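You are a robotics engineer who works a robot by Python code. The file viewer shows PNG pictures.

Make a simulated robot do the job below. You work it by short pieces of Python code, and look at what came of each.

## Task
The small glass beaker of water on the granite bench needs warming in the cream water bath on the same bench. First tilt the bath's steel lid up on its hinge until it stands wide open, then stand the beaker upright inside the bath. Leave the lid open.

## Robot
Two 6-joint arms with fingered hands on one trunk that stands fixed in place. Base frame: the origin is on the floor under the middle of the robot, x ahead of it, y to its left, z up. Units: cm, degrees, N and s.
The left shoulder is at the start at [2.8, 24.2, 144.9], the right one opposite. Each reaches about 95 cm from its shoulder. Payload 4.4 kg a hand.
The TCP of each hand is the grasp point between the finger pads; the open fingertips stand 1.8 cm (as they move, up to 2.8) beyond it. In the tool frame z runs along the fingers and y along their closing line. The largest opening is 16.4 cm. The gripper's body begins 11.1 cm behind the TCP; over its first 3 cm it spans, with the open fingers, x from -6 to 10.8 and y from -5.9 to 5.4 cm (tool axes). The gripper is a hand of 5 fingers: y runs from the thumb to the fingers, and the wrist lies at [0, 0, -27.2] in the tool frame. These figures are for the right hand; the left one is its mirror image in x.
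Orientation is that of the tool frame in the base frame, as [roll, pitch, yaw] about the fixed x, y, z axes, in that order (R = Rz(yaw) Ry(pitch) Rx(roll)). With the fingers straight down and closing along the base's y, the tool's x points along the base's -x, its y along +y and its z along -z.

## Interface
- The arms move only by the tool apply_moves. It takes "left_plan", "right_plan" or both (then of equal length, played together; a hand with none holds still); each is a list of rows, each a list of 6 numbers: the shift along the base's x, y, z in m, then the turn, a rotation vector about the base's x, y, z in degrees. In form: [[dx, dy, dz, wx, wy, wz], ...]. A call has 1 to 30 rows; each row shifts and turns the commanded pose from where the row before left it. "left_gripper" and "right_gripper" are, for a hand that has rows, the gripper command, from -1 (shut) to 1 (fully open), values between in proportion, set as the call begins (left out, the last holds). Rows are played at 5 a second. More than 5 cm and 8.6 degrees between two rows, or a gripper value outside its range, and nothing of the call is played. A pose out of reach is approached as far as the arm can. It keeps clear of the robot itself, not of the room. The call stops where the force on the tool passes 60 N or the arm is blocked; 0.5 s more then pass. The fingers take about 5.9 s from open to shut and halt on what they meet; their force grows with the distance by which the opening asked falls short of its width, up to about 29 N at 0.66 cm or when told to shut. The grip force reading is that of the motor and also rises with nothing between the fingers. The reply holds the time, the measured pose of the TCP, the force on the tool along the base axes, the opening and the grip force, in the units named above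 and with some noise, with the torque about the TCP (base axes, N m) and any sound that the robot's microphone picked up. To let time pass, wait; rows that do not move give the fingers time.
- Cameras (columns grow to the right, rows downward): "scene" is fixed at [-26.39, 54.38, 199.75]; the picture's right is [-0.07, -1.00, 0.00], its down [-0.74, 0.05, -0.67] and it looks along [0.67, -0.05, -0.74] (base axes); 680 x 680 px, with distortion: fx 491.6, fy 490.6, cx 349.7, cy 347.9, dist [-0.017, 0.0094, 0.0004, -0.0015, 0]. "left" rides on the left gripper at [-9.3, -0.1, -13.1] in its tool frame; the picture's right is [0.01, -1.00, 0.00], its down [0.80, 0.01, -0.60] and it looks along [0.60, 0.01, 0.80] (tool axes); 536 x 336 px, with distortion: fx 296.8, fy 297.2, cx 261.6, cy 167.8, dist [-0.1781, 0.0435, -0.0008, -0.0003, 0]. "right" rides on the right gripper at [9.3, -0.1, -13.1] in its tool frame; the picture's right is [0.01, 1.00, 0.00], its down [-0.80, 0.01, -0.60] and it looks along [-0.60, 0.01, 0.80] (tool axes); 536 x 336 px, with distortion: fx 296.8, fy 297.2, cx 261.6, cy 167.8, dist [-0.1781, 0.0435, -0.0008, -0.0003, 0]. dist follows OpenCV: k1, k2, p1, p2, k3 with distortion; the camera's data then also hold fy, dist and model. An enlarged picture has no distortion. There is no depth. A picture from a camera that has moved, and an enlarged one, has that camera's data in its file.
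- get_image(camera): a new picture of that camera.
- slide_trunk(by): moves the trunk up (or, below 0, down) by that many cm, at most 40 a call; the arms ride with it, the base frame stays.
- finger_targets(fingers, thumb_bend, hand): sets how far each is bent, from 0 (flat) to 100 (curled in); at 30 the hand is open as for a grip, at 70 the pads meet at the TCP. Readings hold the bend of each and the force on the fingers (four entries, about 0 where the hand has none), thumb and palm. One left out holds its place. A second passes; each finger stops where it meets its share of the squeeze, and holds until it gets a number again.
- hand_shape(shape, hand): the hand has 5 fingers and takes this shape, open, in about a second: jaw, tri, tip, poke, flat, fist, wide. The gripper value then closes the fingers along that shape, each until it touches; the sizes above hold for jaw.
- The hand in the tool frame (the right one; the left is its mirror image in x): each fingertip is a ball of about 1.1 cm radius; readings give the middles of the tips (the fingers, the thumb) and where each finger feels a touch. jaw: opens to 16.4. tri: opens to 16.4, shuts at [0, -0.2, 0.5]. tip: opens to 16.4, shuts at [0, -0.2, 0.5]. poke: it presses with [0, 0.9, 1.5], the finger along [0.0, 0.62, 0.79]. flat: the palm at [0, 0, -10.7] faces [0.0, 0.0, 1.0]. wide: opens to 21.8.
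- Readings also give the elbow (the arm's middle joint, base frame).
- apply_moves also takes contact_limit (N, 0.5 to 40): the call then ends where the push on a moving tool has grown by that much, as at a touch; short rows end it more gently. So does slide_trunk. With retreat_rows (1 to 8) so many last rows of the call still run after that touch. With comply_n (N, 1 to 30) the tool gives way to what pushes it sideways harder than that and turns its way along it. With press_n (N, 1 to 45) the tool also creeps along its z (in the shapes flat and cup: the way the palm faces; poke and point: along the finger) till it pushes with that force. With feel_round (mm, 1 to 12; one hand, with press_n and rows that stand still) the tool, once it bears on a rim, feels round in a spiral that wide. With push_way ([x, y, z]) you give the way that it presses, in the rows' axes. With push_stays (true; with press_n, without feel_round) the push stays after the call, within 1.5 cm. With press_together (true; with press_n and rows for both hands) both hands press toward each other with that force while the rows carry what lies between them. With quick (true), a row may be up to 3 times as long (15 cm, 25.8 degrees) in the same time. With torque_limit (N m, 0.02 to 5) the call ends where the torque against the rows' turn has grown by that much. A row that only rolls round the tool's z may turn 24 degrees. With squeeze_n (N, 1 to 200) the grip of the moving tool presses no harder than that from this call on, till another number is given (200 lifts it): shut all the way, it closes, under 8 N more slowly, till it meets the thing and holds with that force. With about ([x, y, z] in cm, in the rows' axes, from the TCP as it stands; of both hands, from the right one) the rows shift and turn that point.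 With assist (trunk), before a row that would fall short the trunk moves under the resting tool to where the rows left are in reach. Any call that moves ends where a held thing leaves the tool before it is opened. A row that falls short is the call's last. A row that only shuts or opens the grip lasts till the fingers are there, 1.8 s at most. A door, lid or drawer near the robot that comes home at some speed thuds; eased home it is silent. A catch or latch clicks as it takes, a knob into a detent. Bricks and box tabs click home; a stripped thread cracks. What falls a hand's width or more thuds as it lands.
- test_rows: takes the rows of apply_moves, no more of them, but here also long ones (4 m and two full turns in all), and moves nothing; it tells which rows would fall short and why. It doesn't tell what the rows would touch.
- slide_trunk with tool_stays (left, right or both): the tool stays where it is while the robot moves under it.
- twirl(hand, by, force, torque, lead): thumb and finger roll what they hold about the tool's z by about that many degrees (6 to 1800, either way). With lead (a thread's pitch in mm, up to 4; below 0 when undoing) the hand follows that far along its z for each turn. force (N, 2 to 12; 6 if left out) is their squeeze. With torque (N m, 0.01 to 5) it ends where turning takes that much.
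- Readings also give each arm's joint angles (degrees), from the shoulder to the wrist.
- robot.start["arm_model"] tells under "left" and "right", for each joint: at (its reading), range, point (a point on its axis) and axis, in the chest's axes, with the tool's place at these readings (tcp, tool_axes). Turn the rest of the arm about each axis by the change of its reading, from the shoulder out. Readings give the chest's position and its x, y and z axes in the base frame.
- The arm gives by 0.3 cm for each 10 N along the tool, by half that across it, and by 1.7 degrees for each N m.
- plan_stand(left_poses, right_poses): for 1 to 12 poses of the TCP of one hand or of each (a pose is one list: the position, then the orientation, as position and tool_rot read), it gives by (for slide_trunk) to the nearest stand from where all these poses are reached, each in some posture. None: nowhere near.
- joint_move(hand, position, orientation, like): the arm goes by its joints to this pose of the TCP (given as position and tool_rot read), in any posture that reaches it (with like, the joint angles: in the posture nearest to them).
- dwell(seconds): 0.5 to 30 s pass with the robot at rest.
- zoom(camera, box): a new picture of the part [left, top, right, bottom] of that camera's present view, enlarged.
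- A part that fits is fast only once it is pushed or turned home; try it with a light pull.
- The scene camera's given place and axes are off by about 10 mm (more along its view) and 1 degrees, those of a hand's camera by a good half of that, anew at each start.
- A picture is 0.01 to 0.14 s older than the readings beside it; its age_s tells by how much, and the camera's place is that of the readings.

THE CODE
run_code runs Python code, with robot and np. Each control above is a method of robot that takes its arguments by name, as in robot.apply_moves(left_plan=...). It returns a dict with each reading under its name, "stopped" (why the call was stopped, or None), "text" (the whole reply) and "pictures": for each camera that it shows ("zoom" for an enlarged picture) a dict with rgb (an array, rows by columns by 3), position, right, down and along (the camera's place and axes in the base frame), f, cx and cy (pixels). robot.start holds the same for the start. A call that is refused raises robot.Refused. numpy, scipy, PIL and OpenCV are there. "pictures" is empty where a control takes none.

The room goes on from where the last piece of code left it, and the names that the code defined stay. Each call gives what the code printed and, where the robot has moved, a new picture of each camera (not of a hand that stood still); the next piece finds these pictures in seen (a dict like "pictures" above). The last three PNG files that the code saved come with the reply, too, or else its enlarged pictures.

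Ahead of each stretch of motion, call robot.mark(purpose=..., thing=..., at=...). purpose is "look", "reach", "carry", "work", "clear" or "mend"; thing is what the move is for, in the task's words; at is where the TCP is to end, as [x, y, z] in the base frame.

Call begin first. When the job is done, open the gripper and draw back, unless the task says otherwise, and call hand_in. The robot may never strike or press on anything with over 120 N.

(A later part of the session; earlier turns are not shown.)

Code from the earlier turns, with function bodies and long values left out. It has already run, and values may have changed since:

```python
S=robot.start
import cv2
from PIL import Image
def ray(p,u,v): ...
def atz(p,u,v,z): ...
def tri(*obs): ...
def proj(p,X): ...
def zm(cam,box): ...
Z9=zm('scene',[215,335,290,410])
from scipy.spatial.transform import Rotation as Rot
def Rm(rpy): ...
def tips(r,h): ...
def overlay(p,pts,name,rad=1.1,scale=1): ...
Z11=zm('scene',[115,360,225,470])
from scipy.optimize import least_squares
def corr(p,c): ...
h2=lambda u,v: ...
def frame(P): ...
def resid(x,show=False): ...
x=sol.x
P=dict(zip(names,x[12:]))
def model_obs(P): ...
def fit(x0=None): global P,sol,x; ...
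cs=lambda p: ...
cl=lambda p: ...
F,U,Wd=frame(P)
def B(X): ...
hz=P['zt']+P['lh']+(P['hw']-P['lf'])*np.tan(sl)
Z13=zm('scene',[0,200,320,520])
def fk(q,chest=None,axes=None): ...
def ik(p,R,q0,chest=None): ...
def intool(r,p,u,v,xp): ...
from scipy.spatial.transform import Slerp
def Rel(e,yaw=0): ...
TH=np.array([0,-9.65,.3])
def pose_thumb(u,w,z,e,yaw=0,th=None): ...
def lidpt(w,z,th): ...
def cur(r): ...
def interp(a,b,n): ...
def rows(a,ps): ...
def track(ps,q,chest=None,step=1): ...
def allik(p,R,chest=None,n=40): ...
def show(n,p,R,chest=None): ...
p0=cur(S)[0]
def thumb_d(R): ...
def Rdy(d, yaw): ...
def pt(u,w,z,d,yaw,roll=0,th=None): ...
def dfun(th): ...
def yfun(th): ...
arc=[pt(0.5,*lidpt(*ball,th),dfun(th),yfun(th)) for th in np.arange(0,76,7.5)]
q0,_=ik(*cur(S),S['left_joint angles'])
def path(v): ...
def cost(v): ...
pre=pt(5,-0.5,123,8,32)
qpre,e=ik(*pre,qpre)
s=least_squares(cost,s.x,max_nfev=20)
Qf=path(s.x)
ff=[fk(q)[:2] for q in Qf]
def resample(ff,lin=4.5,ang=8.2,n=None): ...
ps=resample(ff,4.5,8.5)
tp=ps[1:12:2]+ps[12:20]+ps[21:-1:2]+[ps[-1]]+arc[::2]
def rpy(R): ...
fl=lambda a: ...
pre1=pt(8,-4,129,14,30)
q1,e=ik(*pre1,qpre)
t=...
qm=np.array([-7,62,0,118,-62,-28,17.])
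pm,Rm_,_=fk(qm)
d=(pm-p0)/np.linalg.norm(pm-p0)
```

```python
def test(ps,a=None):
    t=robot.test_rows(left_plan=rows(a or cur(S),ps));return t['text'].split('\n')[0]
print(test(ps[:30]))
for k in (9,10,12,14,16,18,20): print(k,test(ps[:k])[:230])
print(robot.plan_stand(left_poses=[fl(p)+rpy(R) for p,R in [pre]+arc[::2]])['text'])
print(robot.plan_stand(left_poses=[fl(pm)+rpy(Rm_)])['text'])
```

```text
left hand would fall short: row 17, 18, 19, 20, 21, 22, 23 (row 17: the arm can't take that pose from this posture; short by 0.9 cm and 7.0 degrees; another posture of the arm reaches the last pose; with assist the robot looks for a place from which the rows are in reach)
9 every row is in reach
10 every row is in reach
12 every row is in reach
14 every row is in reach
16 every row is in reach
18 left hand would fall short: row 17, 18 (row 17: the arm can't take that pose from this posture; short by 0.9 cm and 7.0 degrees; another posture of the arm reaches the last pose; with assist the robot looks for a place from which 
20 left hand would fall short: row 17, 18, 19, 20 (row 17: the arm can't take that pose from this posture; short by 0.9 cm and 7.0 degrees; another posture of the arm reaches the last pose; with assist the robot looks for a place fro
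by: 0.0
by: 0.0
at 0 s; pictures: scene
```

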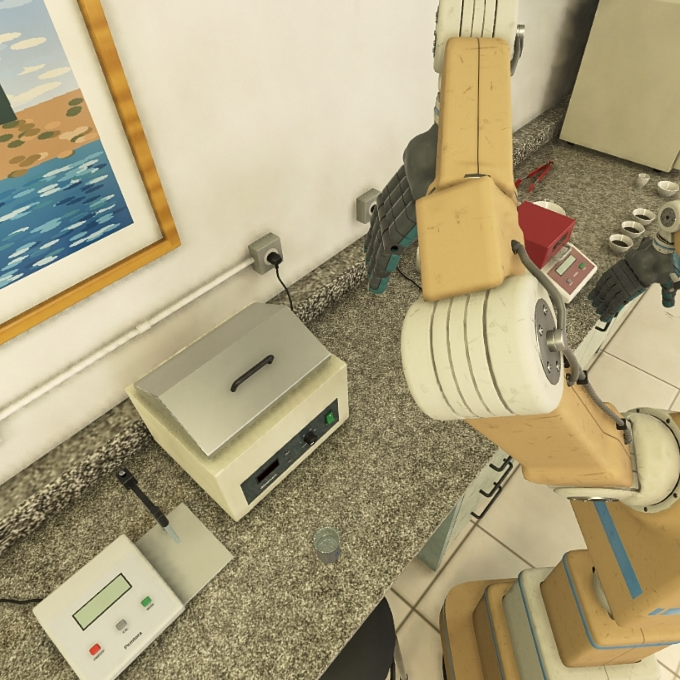

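```python
def jl(a,b,n): return [fk(np.array(a,float)+(np.array(b,float)-a)*t)[:2] for t in np.arange(1,n+1)/n]
qa=q0.copy();qa[5]=-60
print(test(jl(q0,qa,24)))
print([round(q0[5]+(-60-q0[5])*k/24) for k in range(1,25)])
qb=np.array([30,90,0,70,-40,70,-60.]);qc=qb.copy();qc[5]=-50
print(test(jl(q0,qb,14)+jl(qb,qc,16)))
print([round(70-120*k/16) for k in range(1,17)])
```

```text
every row is in reach
[100, 93, 86, 79, 72, 65, 58, 51, 44, 37, 31, 24, 17, 10, 3, -4, -11, -18, -25, -32, -39, -46, -53, -60]
every row is in reach
[62, 55, 48, 40, 32, 25, 18, 10, 2, -5, -12, -20, -28, -35, -42, -50]
at 0 s; pictures: scene
```

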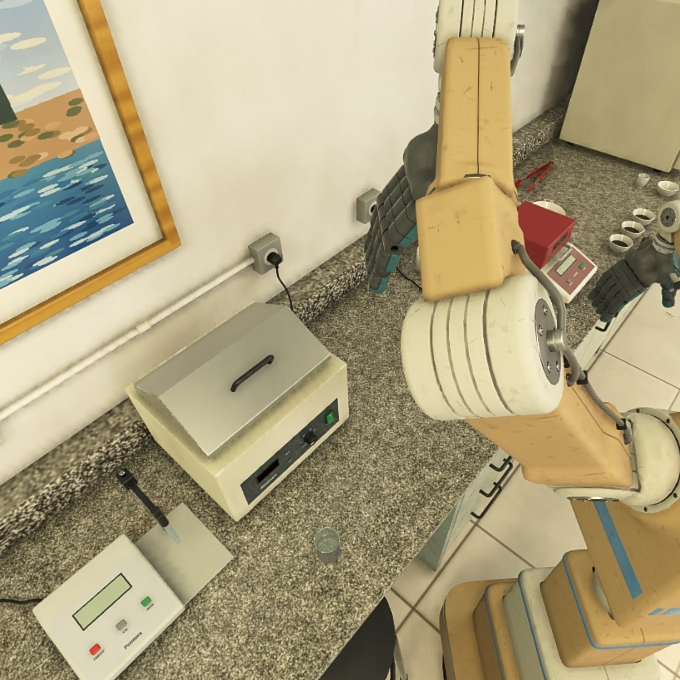

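```python
from scipy.interpolate import PchipInterpolator
def jpath(ks,ts,n=200):
    f=PchipInterpolator(ts,np.array(ks,float));return f(np.linspace(ts[0],ts[-1],n+1))
def anchored(Qf,a,fade=True):
    ff=[fk(q)[:2] for q in Qf];dp=a[0]-ff[0][0];dr=Rot.from_matrix(a[1]@ff[0][1].T).as_rotvec();n=len(ff)-1
    return [(p+dp*((1-i/n) if fade else 1),Rot.from_rotvec(dr*((1-i/n) if fade else 1)).as_matrix()@R) for i,(p,R) in enumerate(ff)]
qs=np.array(S['left_joint angles'])
cands={}
for name,qf in [('a',[2,70,0,108,-55,0,10]),('b',[8,70,0,100,-60,0,10]),('c',[0,62,0,110,-65,0,15])]:
  for fade in (True,False):
    Qf=jpath([qs,qf,qpre],[0,.56,1]);ff=anchored(Qf,cur(S),fade);ps=resample(ff,4.8,8.5);cands[name,fade]=ps
    print(name,fade,len(ps),B(fk(np.array(qf))[0]),test(ps[:30])[:200])
  print([B(p+R@TH).round().tolist() for p,R in ps[14::3]])
```

```text
a True 33 [ 38.64   4.08 139.98] left hand would fall short: row 18, 19, 20, 21, 22, 23, 24, 25, 26, 27, 28, 29, 30 (row 18: joint 2 at its end (1 is at the shoulder); short by 0.3 cm and 2.0 degrees; another posture of the arm reach
a False 33 [ 38.64   4.08 139.98] left hand would fall short: row 18, 19, 20, 21, 22, 23, 24, 25, 26, 27, 28, 29, 30 (row 18: joint 2 at its end (1 is at the shoulder); short by 0.7 cm and 6.0 degrees; another posture of the arm reach
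[[40.0, 8.0, 147.0], [36.0, 12.0, 144.0], [30.0, 14.0, 141.0], [24.0, 14.0, 137.0], [17.0, 11.0, 132.0], [11.0, 7.0, 127.0], [5.0, 0.0, 123.0]]
b True 33 [ 36.82  10.37 143.62] left hand would fall short: row 19, 20, 21, 22, 23, 24, 25, 26, 27, 28, 29, 30 (row 19: joint 2 at its end (1 is at the shoulder); short by 1.2 cm and 7.0 degrees; another posture of the arm reaches t
b False 33 [ 36.82  10.37 143.62] left hand would fall short: row 18, 19, 20, 21, 22, 23, 24, 25, 26, 27, 28, 29, 30 (row 18: joint 2 at its end (1 is at the shoulder); short by 0.7 cm and 5.0 degrees; another posture of the arm reach
[[38.0, 12.0, 153.0], [34.0, 17.0, 149.0], [28.0, 19.0, 144.0], [22.0, 18.0, 139.0], [16.0, 14.0, 133.0], [11.0, 8.0, 128.0], [5.0, 0.0, 123.0]]
c True 33 [ 39.53   1.75 136.36] left hand would fall short: row 16, 17, 18, 19, 20, 21, 22, 23, 24, 25, 26, 27, 28, 29, 30 (row 16: joint 2 at its end (1 is at the shoulder); short by 0.5 cm and 5.0 degrees; another posture of the a
c False 33 [ 39.53   1.75 136.36] left hand would fall short: row 16, 17, 18, 19, 20, 21, 22, 23, 24, 25, 26, 27, 28, 29, 30 (row 16: joint 2 at its end (1 is at the shoulder); short by 0.8 cm and 8.0 degrees; another posture of the a
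[[41.0, 6.0, 142.0], [37.0, 10.0, 140.0], [32.0, 11.0, 139.0], [25.0, 11.0, 136.0], [18.0, 10.0, 132.0], [11.0, 6.0, 128.0], [5.0, 0.0, 123.0]]
at 0 s; pictures: scene
```

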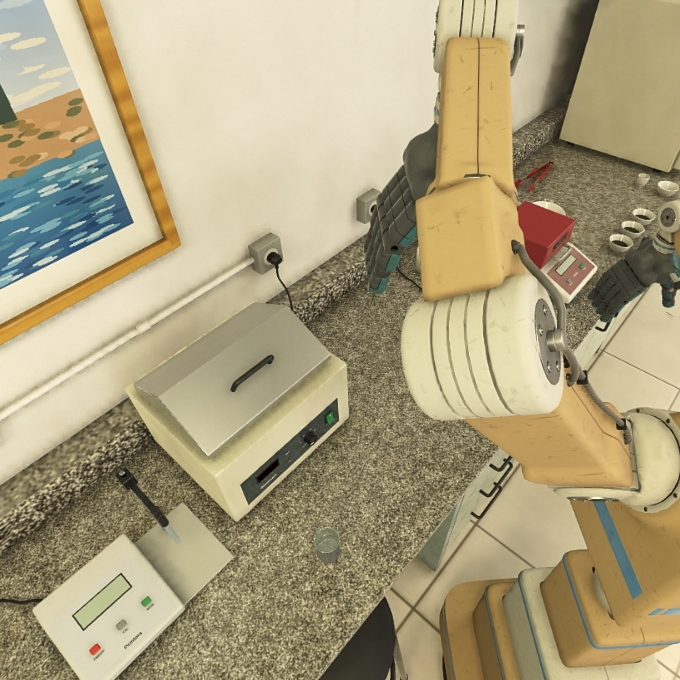

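```python
for qm in ([-4,72,0,116,-56,-15,7],[3,85,0,110,-50,20,-10],[7,95,0,104,-42,45,-30]):
    qm=np.array(qm,float);pm,Rm_,_=fk(qm)
    robot.mark(purpose='reach',thing="the bath's steel lid",at=fl(pm))
    try:
        r=robot.joint_move(hand='left',position=fl(pm),orientation=rpy(Rm_),like=fl(qm));print(qm,pm.round(2),np.round(rpy(Rm_),1));print(r['text']);break
    except robot.Refused as ex: print('refused',qm,ex)
```

```text
refused [ -4.  72.   0. 116. -56. -15.   7.] it found no way there; nothing moved
[  3.  85.   0. 110. -50.  20. -10.] [ 59.41  35.39 139.36] [-102.2  -33.8 -117.9]
t: 3.0
left_position: [59.99, 35.18, 139.15]
left_tool_rot: [-102.0, -34.1, -118.1]
left_contact_force: [-0.4, 0.4, -0.9]
left_torque: [0.01, 0.0, 0.01]
left_opening: 16.38
left_finger_force: 0.1
left_shape: jaw
left_bend: [30.0, 30.0]
left_finger forces: [0.0, 0.1, 0.0, 0.0, 0.0, 0.0]
left_fingertips: [[-4.23, 9.31, 0.66], [-1.48, 9.35, 0.63], [1.45, 9.33, 0.6], [4.26, 9.32, 0.54], [-0.08, -9.72, 0.28]]
left_joint angles: [2.0, 86.3, 0.0, 111.1, -47.4, 18.3, -12.0]
left_elbow: [5.65, 59.49, 142.38]
right_position: [66.19, -24.18, 110.04]
right_tool_rot: [-179.7, 0.0, -180.0]
right_contact_force: [-0.1, 0.0, 0.5]
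right_torque: [-0.02, 0.01, 0.01]
right_opening: 16.4
right_finger_force: 0.0
right_shape: jaw
right_bend: [30.0, 30.0]
right_finger forces: [0.0, 0.0, 0.0, 0.1, 0.0, 0.0]
right_fingertips: [[4.34, 9.32, 0.76], [1.45, 9.27, 0.69], [-1.42, 9.31, 0.73], [-4.33, 9.3, 0.75], [-0.04, -9.58, 0.31]]
right_joint angles: [54.6, 15.1, 0.0, 59.2, 17.3, -112.1, -81.6]
right_elbow: [34.21, -27.79, 128.04]
trunk travel left (down, up): [-70.0, 4.2]
chest position: [1.04, 0.28, 144.73]
chest axes: [[1.0, 0.0, -0.0068], [0.0, 1.0, -0.0023], [0.0068, 0.0023, 1.0]]
at 3 s; pictures: scene, left
```

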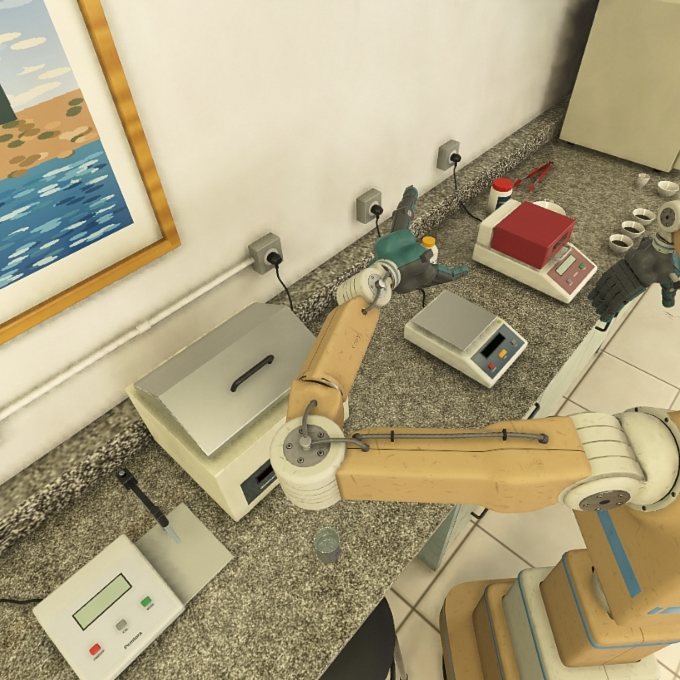

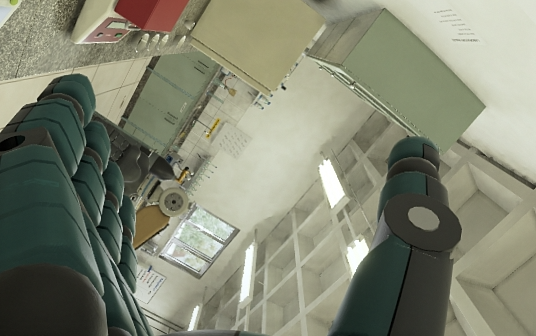

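```python
R1=r;V1=dict(seen)
qs=np.array(r['left_joint angles'])
cands={}
for name,ks,ts in [('a',[qs,[-1,78,0,114,-51,0,-3],[-9,50,0,123,-68,-42,28],qpre],[0,.16,.58,1]),('b',[qs,[0,80,0,113,-48,0,-6],[-4,66,0,118,-54,-20,8],qpre],[0,.14,.34,1])]:
    Qf=jpath(ks,ts);ff=anchored(Qf,cur(r));ps=resample(ff,4.5,8.4);cands[name]=ps
    print(name,len(ps),test((ps+arc[::2])[:30],cur(r))[:250])
    print([B(p+R@TH).round().tolist() for p,R in ps[1::2]])
```

```text
a 19 every row is in reach
[[39.0, 6.0, 147.0], [35.0, 8.0, 146.0], [30.0, 8.0, 144.0], [25.0, 8.0, 141.0], [20.0, 7.0, 139.0], [16.0, 7.0, 136.0], [12.0, 5.0, 133.0], [9.0, 3.0, 129.0], [6.0, 1.0, 125.0]]
b 19 every row is in reach
[[38.0, 6.0, 149.0], [35.0, 9.0, 147.0], [31.0, 9.0, 144.0], [26.0, 10.0, 142.0], [21.0, 9.0, 139.0], [17.0, 8.0, 136.0], [13.0, 6.0, 132.0], [9.0, 4.0, 128.0], [6.0, 1.0, 125.0]]
at 3 s; pictures: scene
```

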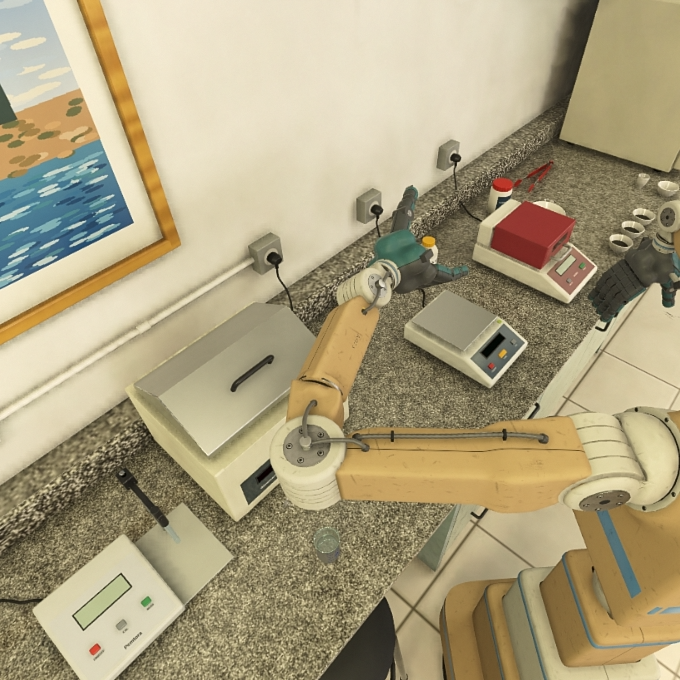

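```python
CMD=cur(r)
def go(ps,**kw):
    global r,CMD
    r=robot.apply_moves(left_plan=rows(CMD,ps),**kw)
    CMD=ps[-1] if not r['stopped'] else cur(r)
    rep();return r
def rep():
    f=np.array(r['left_contact_force'])
    print('t',r['t'],'stopped',r['stopped'],'tcpB',B(r['left_position']),'err',(np.array(r['left_position'])-CMD[0]).round(2),np.degrees(Rot.from_matrix(cur(r)[1]@CMD[1].T).as_rotvec()).round(1))
    print('  thumbB',B(tips(r,'left')[4]),'F(u,w,z)',np.round([f@U,f@Wd,f[2]],1),'T',r['left_torque'],'ff',r['left_finger forces'],'open',r['left_opening'],'bend',r['left_bend'],'q',r['left_joint angles'],'chest',r['chest position'])
    for k,v in r.items():
        if k not in S: print('  ',k,v)
ps=cands['a']
robot.mark(purpose='reach',thing="the bath's steel lid",at=fl(ps[-1][0]))
go(ps);
```

```text
t 7.3 stopped None tcpB [  6.53  -2.66 132.1 ] err [-0.42  0.45 -0.06] [-0.1  0.4 -0.4]
  thumbB [  4.43  -0.48 122.86] F(u,w,z) [-0.6  0.3  0.2] T [-0.01, 0.01, 0.01] ff [0.0, 0.0, 0.0, 0.1, 0.0, 0.0] open 16.38 bend [30.0, 30.0] q [-10.9, 31.7, 0.0, 128.9, -71.6, -86.1, 63.2] chest [0.81, 0.16, 144.63]
   left joints allow a turn about the tool's z of [230.0, -110.0]
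at 7 s; pictures: scene, left
```

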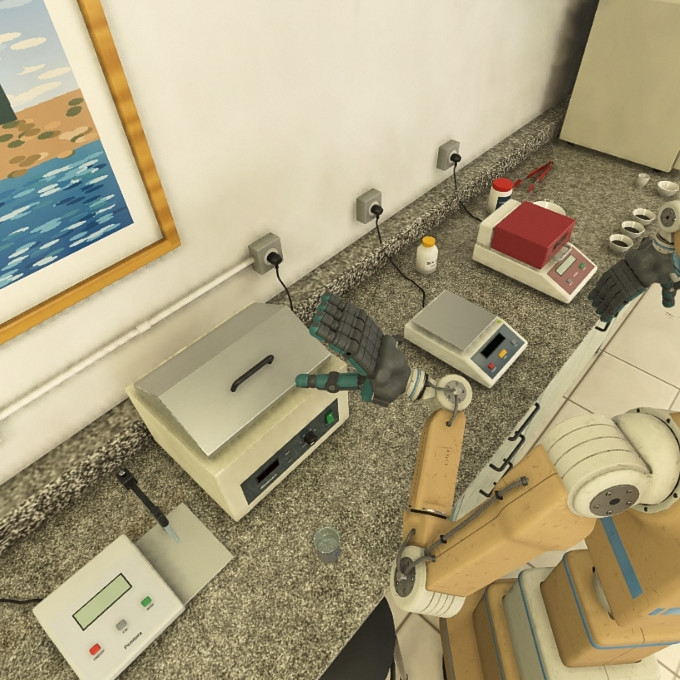

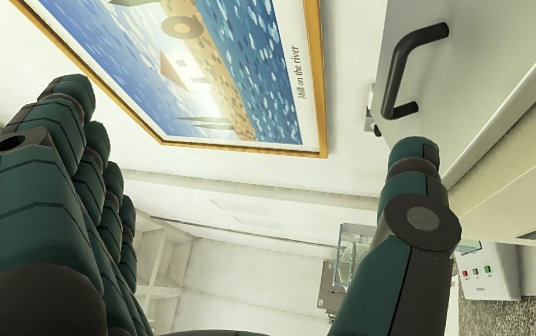

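```python
R2=r;V2=dict(seen)
def big(p,name,s=2): Image.fromarray(cv2.resize(p['rgb'],None,fx=s,fy=s,interpolation=cv2.INTER_CUBIC)).save(name)
Z17=zm('left',[260,0,536,220]);big(Z17,'a.png')
Z18=zm('scene',[220,280,360,420]);print(overlay(cs(Z18),tips(r,'left'),'b.png'))
l=P['lw']/2;zt=P['zt']
pts=np.array([F(-P['hl']/2,P['hw'],hz),F(P['hl']/2,P['hw'],hz),F(-P['hl']/2,8.32,123.47),F(P['hl']/2,8.32,123.47),F(-l,P['lf'],zt+P['lh']),F(-l,P['rw'],zt+P['rh']),tips(r,'left')[4]])
print((overlay(cl(Z17),pts,'c.png',rad=.6,scale=2)+.5)*2-.5)
```

```text
[[510.4  92.8]
 [494.7 138.1]
 [476.7 189.9]
 [459.5 242.2]
 [390.8 494.2]]
[[622.7 347.5]
 [720.5 123.5]
 [545.5 376.7]
 [606.5 168.9]
 [634.5 606.5]
 [497.9 368.9]
 [627.9 485.7]]
at 7 s; pictures: a.png, b.png, c.png
```

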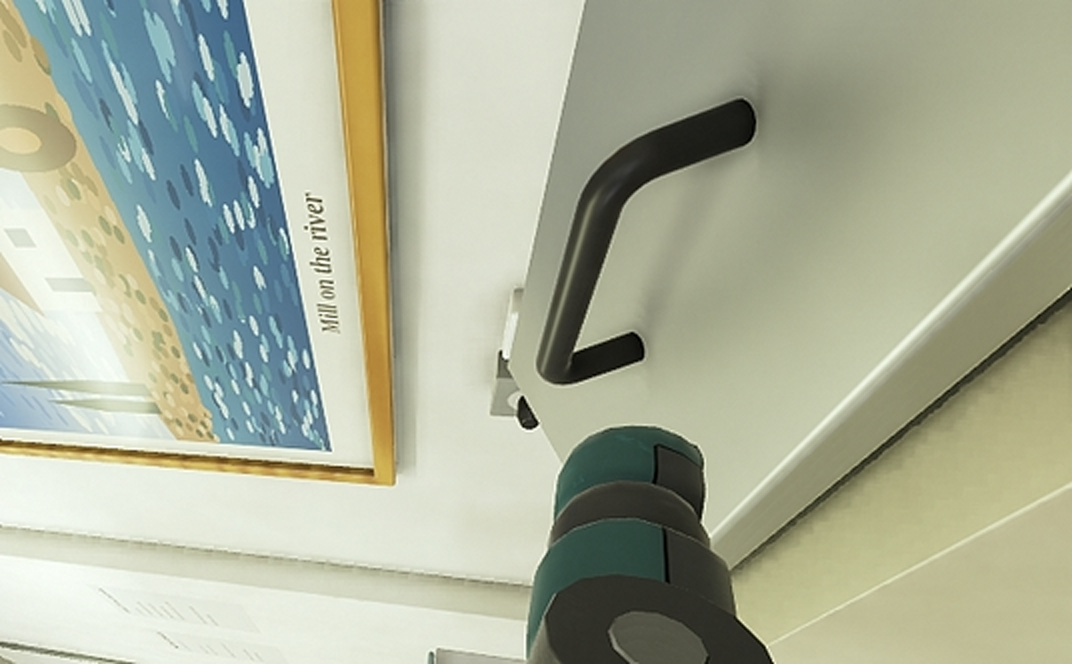

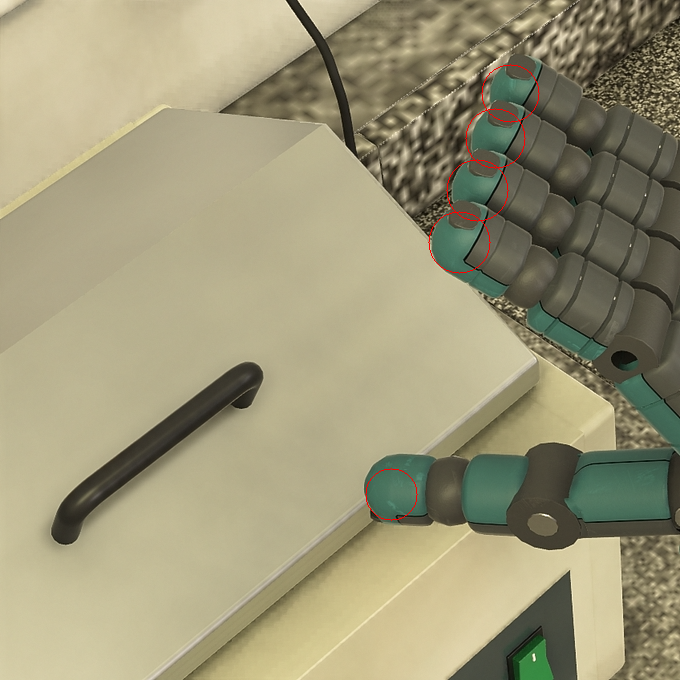

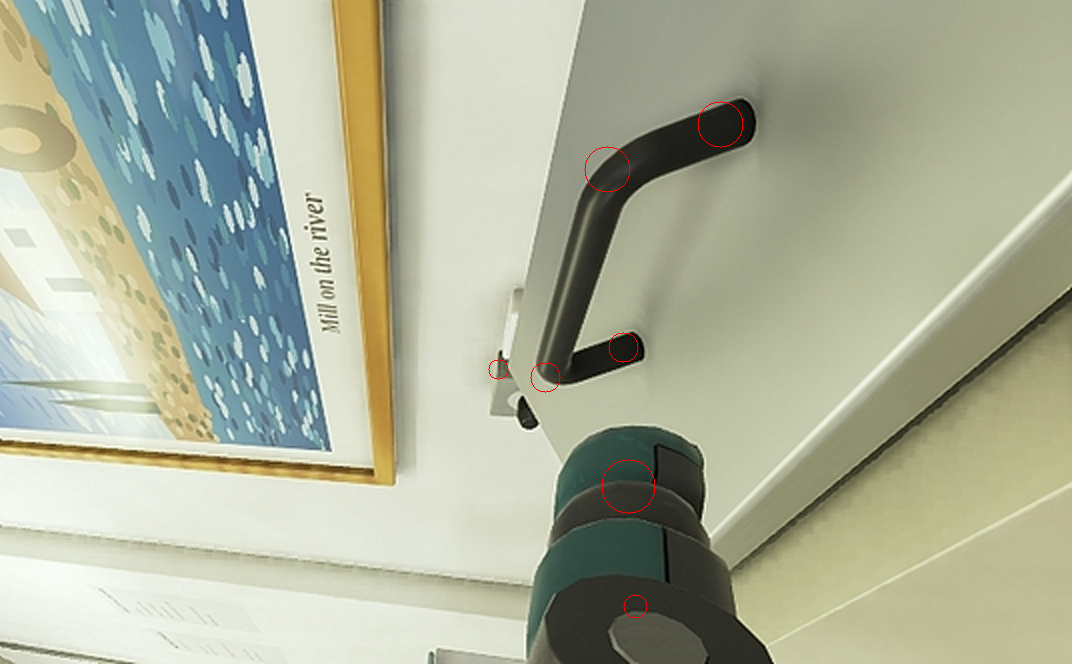

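```python
tl2=tips(R2,'left')
def ex1(P):
    F,U,Wd=frame(P);l=P['lw']/2;zt=P['zt']
    sl=np.arctan2(P['rh']-P['lh'],P['rw']-P['lf']);hz=zt+P['lh']+(P['hw']-P['lf'])*np.tan(sl)
    bw,bz=P['hw']-P['hs']*np.sin(sl),hz+P['hs']*np.cos(sl);h=P['hl']/2
    o=[('l',Z17,h2(637,346),F(-h,P['hw'],hz),.1),('l',Z17,h2(743,120),F(h,P['hw'],hz),.1),('l',Z17,h2(547,378),F(-h,bw,bz),.1),('l',Z17,h2(610,168),F(h,bw,bz),.1),
       ('l',Z17,h2(509,365),F(-l,P['rw'],zt+P['rh']),.15),('l',Z17,h2(630,490),tl2[4],.1),('s',Z9,(185,452),F(-h,bw,bz),.15),('s',Z9,(521,187),F(h,bw,bz),.15)]
    for X,uv in zip(tl2,[(513,93),(497,139),(479,189),(461,242),(395,490)]): o.append(('s',Z18,uv,X,.15))
    return o
extra_fns=[ex1];fit(x)
F,U,Wd=frame(P)
sl=np.arctan2(P['rh']-P['lh'],P['rw']-P['lf']);hz=P['zt']+P['lh']+(P['hw']-P['lf'])*np.tan(sl)
bar=np.array([P['hw']-P['hs']*np.sin(sl),hz+P['hs']*np.cos(sl)]);print('slope',np.degrees(sl),'bar',bar)
def line_wz(*obs):
    A=[];b=[]
    for p,u,v in obs:
        o,d=ray(p,u,v);o=np.array([(o-F(0,0,0))@Wd,o[2]]);d=np.array([d@Wd,d[2]]);n=np.array([-d[1],d[0]])/np.linalg.norm(d);A.append(n);b.append(n@o)
    return np.linalg.lstsq(np.array(A),np.array(b),rcond=None)[0].round(2)
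print('frame inner edge',line_wz((cs(Z13),100,212),(cl(Z17),*h2(333,20))))
print('picture edge',line_wz((cs(Z13),100,139),(cl(Z17),*h2(248,20))))
print('bar',line_wz((cs(Z9),350,318),(cl(Z17),*h2(575,285))))
print('ridge',line_wz((cs(Z11),430,111),(cl(Z17),*h2(562,100))))
print('thumb',B(tl2[4]))
```

```text
s [276 509] 0.24; s [618 219] 0.07; s [ 39 284] 0.23; s [376  56] 0.12; s [331 633] 0.12; s [624 358] 0.03; s [257 459] 0.07; s [263 468] 0.22; s [577 194] 0.04; s [578 208] 0.02; s [127 305] 0.16; s [464  67] 0.15; s [ 61 272] 0.11; s [379  58] 0.14; l [156 225] 0.02; l [226 273] 0.09; l [375 193] 0.14; s [166 494] 0.05; s [494 243] 0.04; s [238 322] 0.01; s [248 392] 0.1; s [260 464] 0.06; s [272 540] 0.08; s [215 542] 0.22; s [190 497] 0.11; s [163 453] 0.11; s [137 410] 0.09; s [607 450] 0.28; l [70. 96.] 0.17; l [ 89. 141.] 0.05; l [104. 179.] 0.09; l [118. 212.] 0.04; l [414. 157.] 0.22; l [235.  41.] 0.33; l [296.  88.] 0.36; l [348. 130.] 0.09; l [180.  94.] 0.35; l [240. 134.] 0.31; l [293. 169.] 0.24; l [151. 205.] 0.33; l [203. 232.] 0.31; l [289. 277.] 0.25; l [116. 234.] 0.12; l [166. 258.] 0.12; l [251. 297.] 0.43; l [288. 315.] 0.29; l [318. 173.] 0.01; l [371.  60.] 0.05; l [273. 189.] 0.0; l [305.  84.] 0.01; l [254. 182.] 0.05; l [315. 245.] 0.02; s [185 452] 0.09; s [521 187] 0.08; s [513  93] 0.04; s [497 139] 0.07; s [479 189] 0.02; s [461 242] 0.06; s [395 490] 0.06; 
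free [12.83 60.17 99.17] [np.float64(0.02), np.float64(0.02)]
free [13.   80.46 92.86] [np.float64(0.02), np.float64(0.02)]
free [ 22.79  77.47 106.18] [np.float64(0.01), np.float64(0.01)]
free [22.77 77.43 96.36] [np.float64(0.01), np.float64(0.01)]
free [ 31.91  68.33 103.2 ] [np.float64(0.01), np.float64(0.01)]
free [31.94 68.3  99.43] [np.float64(0.01), np.float64(0.01)]
 [-1.19 -0.93 -0.34 -0.24 -1.43  0.19] [0.28 0.31 0.4  0.18 0.17 0.13] [ 0.69 -0.47 -0.3  -0.19  0.01  0.14] [0.11 0.08 0.14 0.13 0.16 0.16]
{'ox': (33.42, 0.14), 'oy': (67.01, 0.16), 'yaw': (-45.3, 0.19), 'W': (37.36, 0.25), 'D': (32.29, 0.31), 'zb': (93.55, 0.42), 'zt': (115.21, 0.24), 'lw': (34.49, 0.21), 'lf': (3.5, 0.14), 'lb': (30.02, 0.3), 'lh': (1.9, 0.21), 'rw': (16.94, 0.21), 'rh': (8.7, 0.25), 'hl': (9.99, 0.12), 'hw': (9.86, 0.16), 'hs': (3.47, 0.11), 'tx': (-65.05, 0.54), 'ty': (65.21, 0.55), 'tyaw': (-45.09, 0.22), 'ts': (42.25, 0.26), 'ts2': (39.8, 0.21)}
slope 26.846295345443547 bar [  8.29747343 123.42650261]
frame inner edge [ 42.37 137.19]
picture edge [ 42.89 143.4 ]
bar [  8.4  123.41]
ridge [ 16.93 123.98]
thumb [  4.52  -0.67 122.86]
at 7 s; pictures: none, as the robot has not moved
```

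```python
robot.mark(purpose='reach',thing="the bath's steel lid",at=fl(r['left_position']))
r=robot.finger_targets(fingers=90,thumb_bend=24,hand='left');CMD=cur(r);rep();print(r['left_fingertips'])
Z19=zm('scene',[260,290,420,450])
```

```text
t 9.3 stopped None tcpB [  6.42  -3.08 132.31] err [0. 0. 0.] [0. 0. 0.]
  thumbB [  4.23  -1.12 122.32] F(u,w,z) [ 0.1 -0.9 -0.3] T [0.02, -0.01, 0.0] ff [0.0, 0.0, 0.0, 0.1, 0.0, 0.1] open 10.54 bend [71.0, 23.0] q [-10.8, 31.6, 0.0, 129.2, -71.8, -86.3, 62.5] chest [0.82, 0.18, 144.63]
   left_mean force [-0.1, 0.1, 0.06]
   right_mean force [0.02, -0.02, -0.05]
[[-4.31, 0.88, 0.84], [-1.35, 0.83, 0.81], [1.41, 0.81, 0.83], [4.29, 0.78, 0.83], [0.03, -10.41, -0.11]]
at 9 s; pictures: scene, left, 058_zoom.png
```

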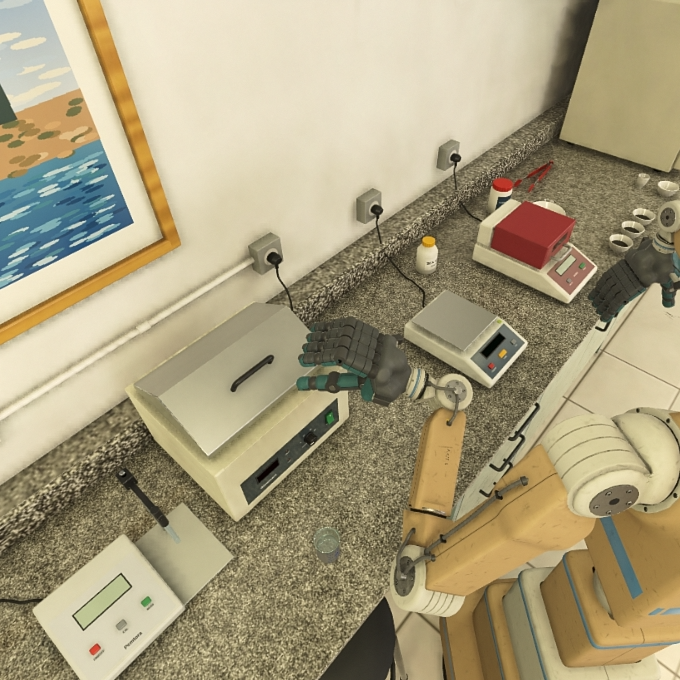

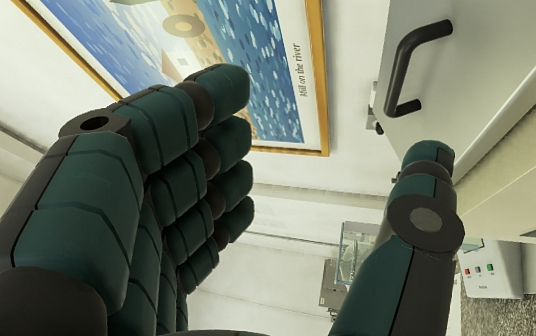

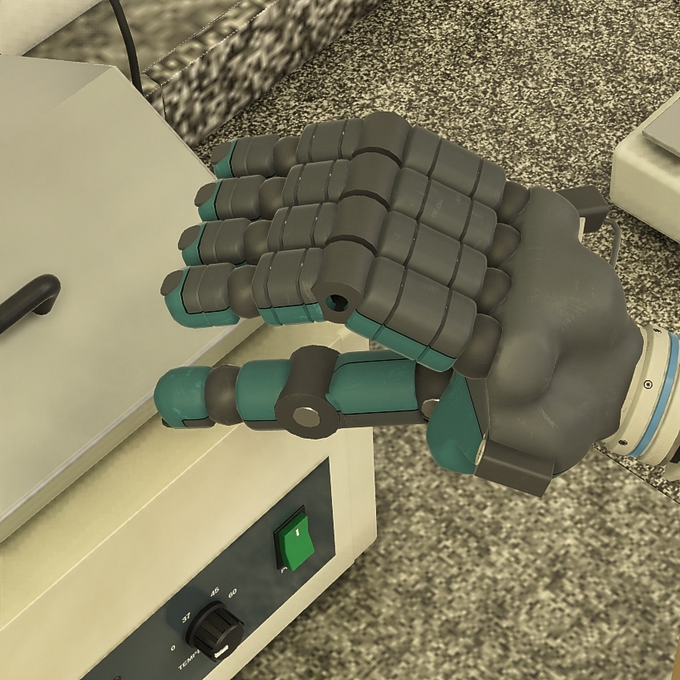

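```python
g=robot.get_image(camera='left');print(g['text'])
print(intool(r,seen['left'],424,219,-1.3))
TH=np.array([0,-10.41,-0.11]);TA=31
def Rdy(d,yaw): return Rot.from_rotvec(-U*np.radians(d)).as_matrix()@Rel(-TA,yaw)
def pt(u,w,z,d,yaw):
    R=Rdy(d,yaw);return F(u,w,z)-R@TH,R
HG=np.array([30.0,115.7]);ball=(8.25,121.6)
def dfun(th): return np.interp(th,[0,30,60,75,100],[10,28,46,56,56])
def yfun(th): return np.interp(th,[0,40,75,100],[32,32,12,0])
arc=[pt(0.3,*lidpt(*ball,th),dfun(th),yfun(th)) for th in np.arange(0,81,5)]
track(arc,r['left_joint angles'],step=2)
print(test(arc,cur(r)))
```

```text
taken
[-1.3  -7.38 -5.28]
0 tcp [  3.   5. 131.] q [ -8.  44.   0. 110. -68. -84.  80.] 0.0 elbow [  0.  49. 119.] wristB [ 15. -16. 121.]
2 tcp [  3.   8. 135.] q [ -6.  55.   0. 114. -52. -89.  73.] 0.0 elbow [  2.  53. 124.] wristB [ 15. -15. 127.]
4 tcp [  3.  11. 139.] q [ -3.  66.   0. 115. -36. -92.  70.] 0.0 elbow [  4.  56. 130.] wristB [ 15. -13. 133.]
6 tcp [  3.  14. 142.] q [  3.  73.   0. 111. -22. -92.  67.] 0.0 elbow [  6.  58. 135.] wristB [ 15. -10. 139.]
8 tcp [  3.  18. 144.] q [ 10.  76.   0. 104. -12. -88.  60.] 0.0 elbow [  9.  58. 137.] wristB [ 15.  -6. 144.]
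10 tcp [  3.  23. 146.] q [ 14.  82.   0.  96.   3. -79.  58.] 0.0 elbow [  9.  59. 141.] wristB [ 13.  -2. 149.]
12 tcp [  2.  27. 147.] q [ 22.  82.   0.  84.  14. -71.  48.] 0.0 elbow [ 11.  59. 142.] wristB [ 10.   2. 153.]
14 tcp [  2.  32. 148.] q [ 37.  77.   0.  67.  21. -65.  30.] 0.0 elbow [ 16.  57. 143.] wristB [  8.   7. 157.]
16 tcp [  1.  37. 147.] q [ 52.  73.   0.  46.  23. -57.  15.] 0.0 elbow [ 21.  55. 145.] wristB [  5.  12. 159.]
every row is in reach
at 9 s; pictures: scene
```

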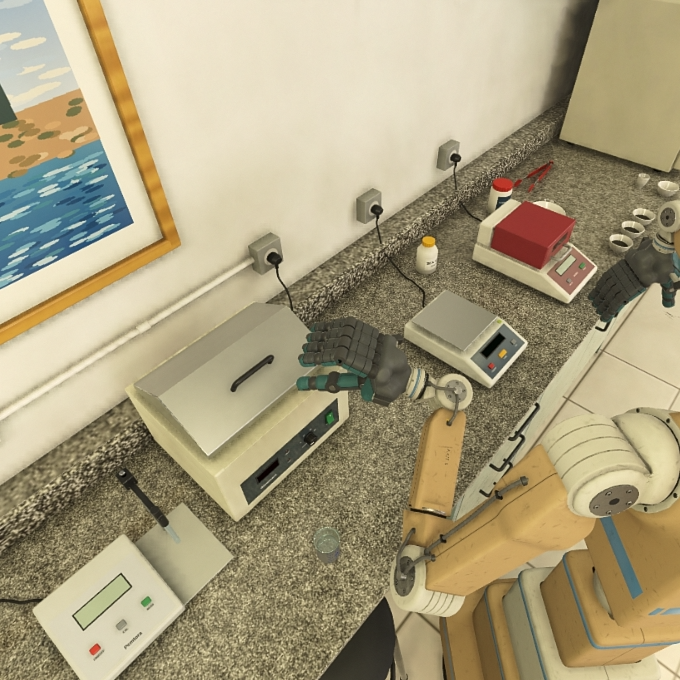

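```python
def ease(a,b,n):
    s=Slerp([0,1],Rot.from_matrix([a[1],b[1]]));t=np.arange(1,n+1)/n;t=.25*t+.75*(3*t*t-2*t**3);t[-1]=1
    return [(a[0]+(b[0]-a[0])*k,s(k).as_matrix()) for k in t]
tg=pt(0.3,7.95,121.35,7,32)
robot.mark(purpose='reach',thing="the bath's steel lid",at=fl(tg[0]))
go(ease(CMD,tg,10),contact_limit=6);print(r['left_fingertips'])
Z20=zm('left',[330,40,536,240]);Z21=zm('scene',[200,320,320,440])
```

```text
t 13.3 stopped None tcpB [  3.29   4.53 130.9 ] err [ 0.08 -0.2   0.09] [ 0. -0. -0.]
  thumbB [  0.47   7.86 121.45] F(u,w,z) [ 0.3  0.6 -0.7] T [-0.02, 0.02, -0.01] ff [0.1, 0.0, 0.1, 0.0, 0.2, 0.1] open 8.12 bend [90.0, 23.0] q [-9.6, 42.2, 0.0, 110.6, -72.8, -83.7, 82.6] chest [0.85, 0.35, 144.7]
   left joints allow a turn about the tool's z of [250.0, -90.0]
[[-4.28, -2.42, -3.33], [-1.42, -2.39, -3.34], [1.38, -2.4, -3.27], [4.29, -2.39, -3.25], [0.03, -10.41, -0.11]]
at 13 s; pictures: scene, left, 064_zoom.png, 065_zoom.png
```

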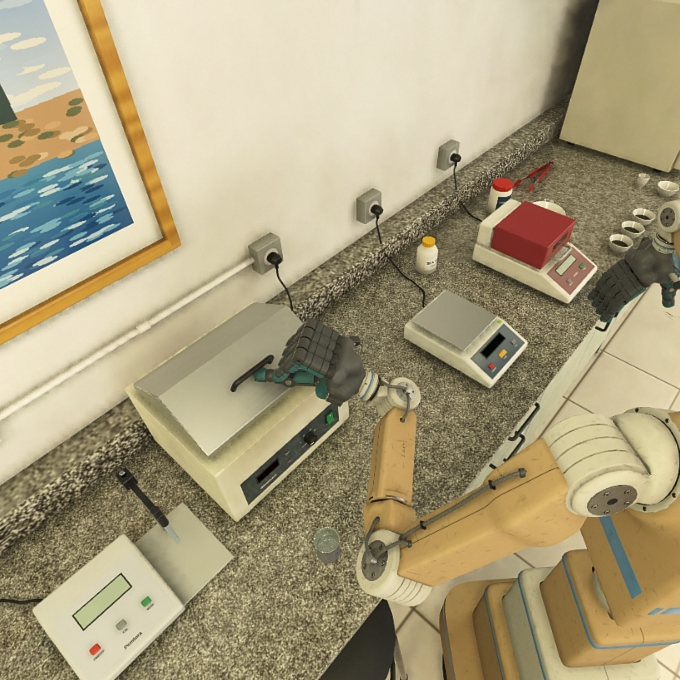

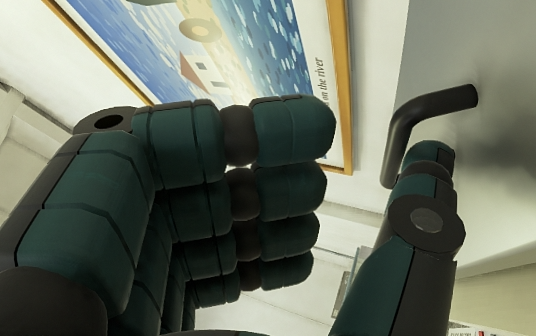

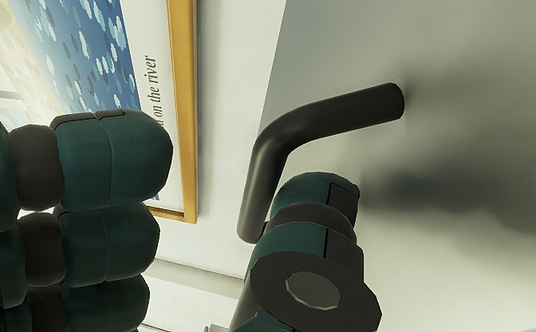

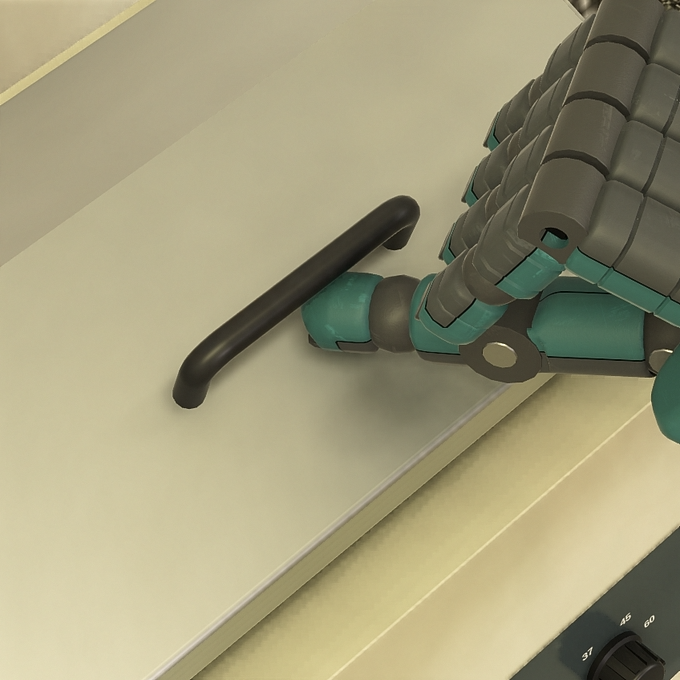

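```python
ball=(8.45,121.65)
def dfun(th): return np.interp(th,[0,30,60,75,100],[7,24,44,56,56])
def arcp(th): return pt(0.3,*lidpt(*ball,th),dfun(th),yfun(th))
ths=[0,1.2,3,5.5,8.5,12,15.5,19,22.5,26,29,32,34,35]
robot.mark(purpose='work',thing="the bath's steel lid",at=fl(arcp(35)[0]))
go([arcp(t) for t in ths],contact_limit=22);print(r['left_fingertips'])
Z22=zm('left',[330,40,536,240]);Z23=zm('scene',[110,250,370,510])
```

```text
t 20.5 stopped None tcpB [  3.39  15.81 142.71] err [ 0.13 -0.28 -0.25] [-0.8  1.   0.6]
  thumbB [  0.48  15.17 132.08] F(u,w,z) [-1.3 -5.2 -4.8] T [-0.35, 0.31, 0.12] ff [0.0, 0.1, 0.1, 0.0, 7.4, 0.0] open 8.47 bend [90.0, 19.0] q [4.6, 74.9, 0.0, 110.1, -19.4, -92.4, 65.9] chest [0.85, 0.42, 144.67]
   left_touch [None, None, None, None, [-0.09, -9.91, 0.17]]
   left joints allow a turn about the tool's z of [230.0, -100.0]
[[-4.28, -2.42, -3.33], [-1.42, -2.39, -3.34], [1.38, -2.4, -3.27], [4.29, -2.39, -3.25], [0.04, -11.03, -0.35]]
at 21 s; pictures: scene, left, 068_zoom.png, 069_zoom.png
```

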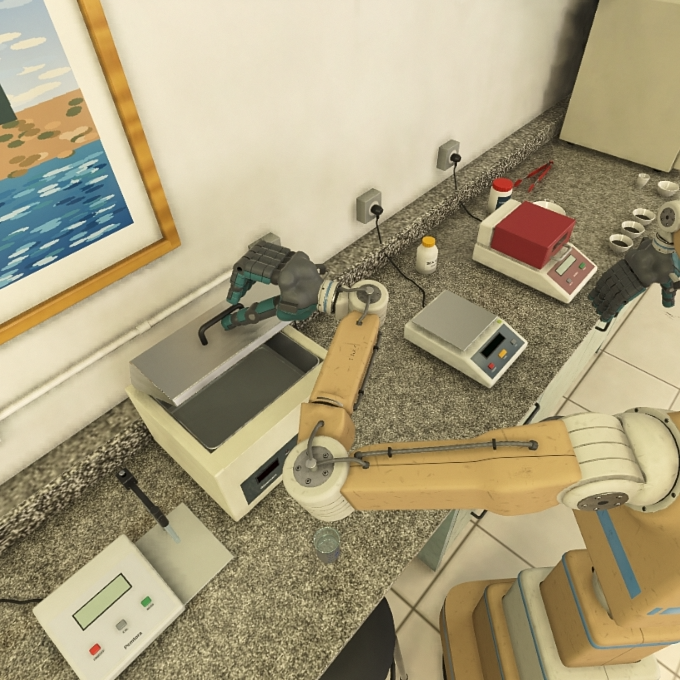

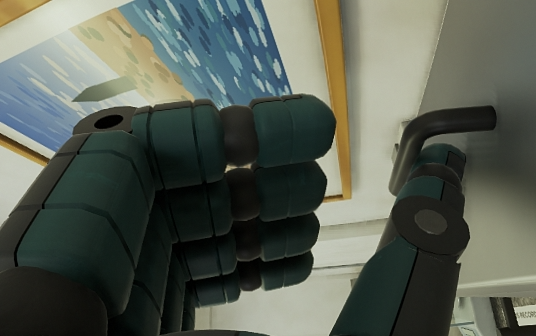

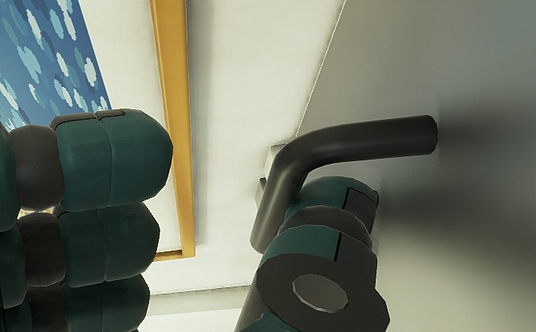

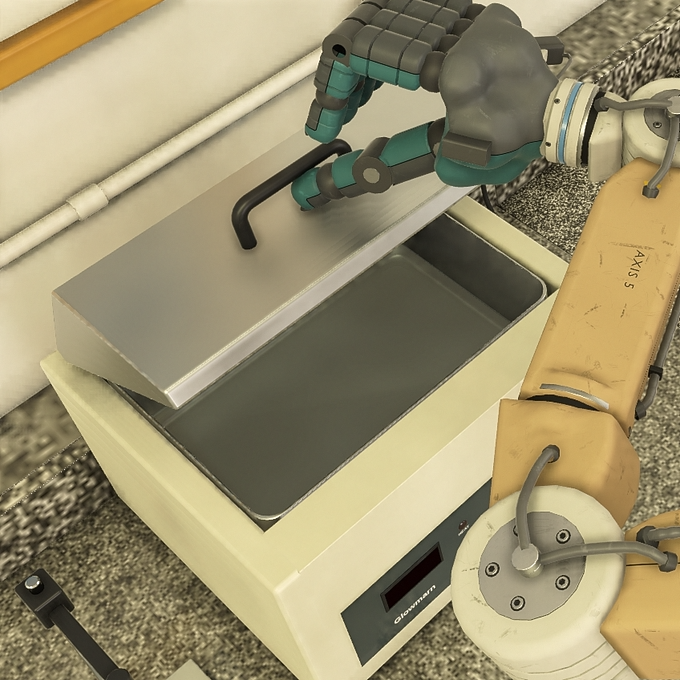

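```python
l=P['lw']/2;zt=P['zt'];h=P['hl']/2
LP=dict(flt=(-l,P['lf'],zt+P['lh']),flb=(-l,P['lf'],zt+.1),rl=(-l,P['rw'],zt+P['rh']),blt=(-l,P['lb'],zt+P['lh']),frt=(l,P['lf'],zt+P['lh']),frb=(l,P['lf'],zt+.1),hfl=(-h,P['hw'],hz),hfr=(h,P['hw'],hz),hcl=(-h,*bar),hcr=(h,*bar))
def lidfit(obs,hg=None):
    def f(v):
        H=v[1:] if hg is None else hg;a=np.radians(v[0]);out=[]
        for k,p,uv in obs:
            u,w,z=LP[k];d=np.array([w,z])-H;wz=H+np.array([d[0]*np.cos(a)+d[1]*np.sin(a),-d[0]*np.sin(a)+d[1]*np.cos(a)])
            o,dd=ray(p,*uv);out.append(np.cross(F(u,*wz)-o,dd))
        return np.r_[np.concatenate(out),.02*(v[1:]-HG)]
    s=least_squares(f,[40,*HG]);print(s.x.round(2),np.linalg.norm(s.fun[:-2].reshape(-1,3),axis=1).round(2));return s.x
v=lidfit([('flt',cs(Z23),(166,393)),('flb',cs(Z23),(177,408)),('rl',cs(Z23),(52,291)),('blt',cs(Z23),(58,350)),('hfl',cs(Z23),(249,242)),('hfr',cl(Z22),(432,135)),('hcr',cl(Z22),(288,148)),('hcl',cl(Z22),(258,252))])
HG0=HG.copy();HG=v[1:];print('bar',lidpt(*bar,v[0]),'ball in lid frame',lidpt(*B(tips(r,'left')[4])[1:],-v[0]));HG=HG0
```

```text
[ 32.8   30.07 116.01] [0.4  0.08 0.07 0.22 0.11 0.13 0.27 0.08]
bar [ 15.78776609 134.03775036] ball in lid frame [  8.83888191 121.44627579]
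at 21 s; pictures: none, as the robot has not moved
```

```python
HG=np.array([30.05,115.95]);ball=(8.15,121.7)
ths=[36,38,41,44.5,48,51.5,55,58.5,62,65.5,68.5,71,73,74]
robot.mark(purpose='work',thing="the bath's steel lid",at=fl(arcp(74)[0]))
go([arcp(t) for t in ths],contact_limit=15);print(r['left_fingertips'])
Z24=zm('left',[330,40,536,240]);Z25=zm('scene',[90,190,390,490])
```

```text
t 28.8 stopped None tcpB [  1.74  33.95 148.26] err [ 0.18 -0.23  0.33] [-0.3  0.5  0.6]
  thumbB [  0.56  28.92 138.51] F(u,w,z) [-0.4 -5.  -4.8] T [-0.35, 0.21, 0.1] ff [0.0, 0.1, 0.0, 0.0, 6.0, 0.1] open 8.5 bend [90.0, 18.0] q [43.2, 76.8, 0.0, 60.8, 23.5, -65.8, 23.8] chest [1.03, 0.33, 144.65]
   left_touch [None, None, None, None, [-0.09, -10.17, 0.48]]
   left joints allow a turn about the tool's z of [190.0, -150.0]
[[-4.28, -2.42, -3.33], [-1.42, -2.39, -3.34], [1.38, -2.4, -3.27], [4.29, -2.39, -3.25], [0.04, -11.03, -0.35]]
at 29 s; pictures: scene, left, 072_zoom.png, 073_zoom.png
```

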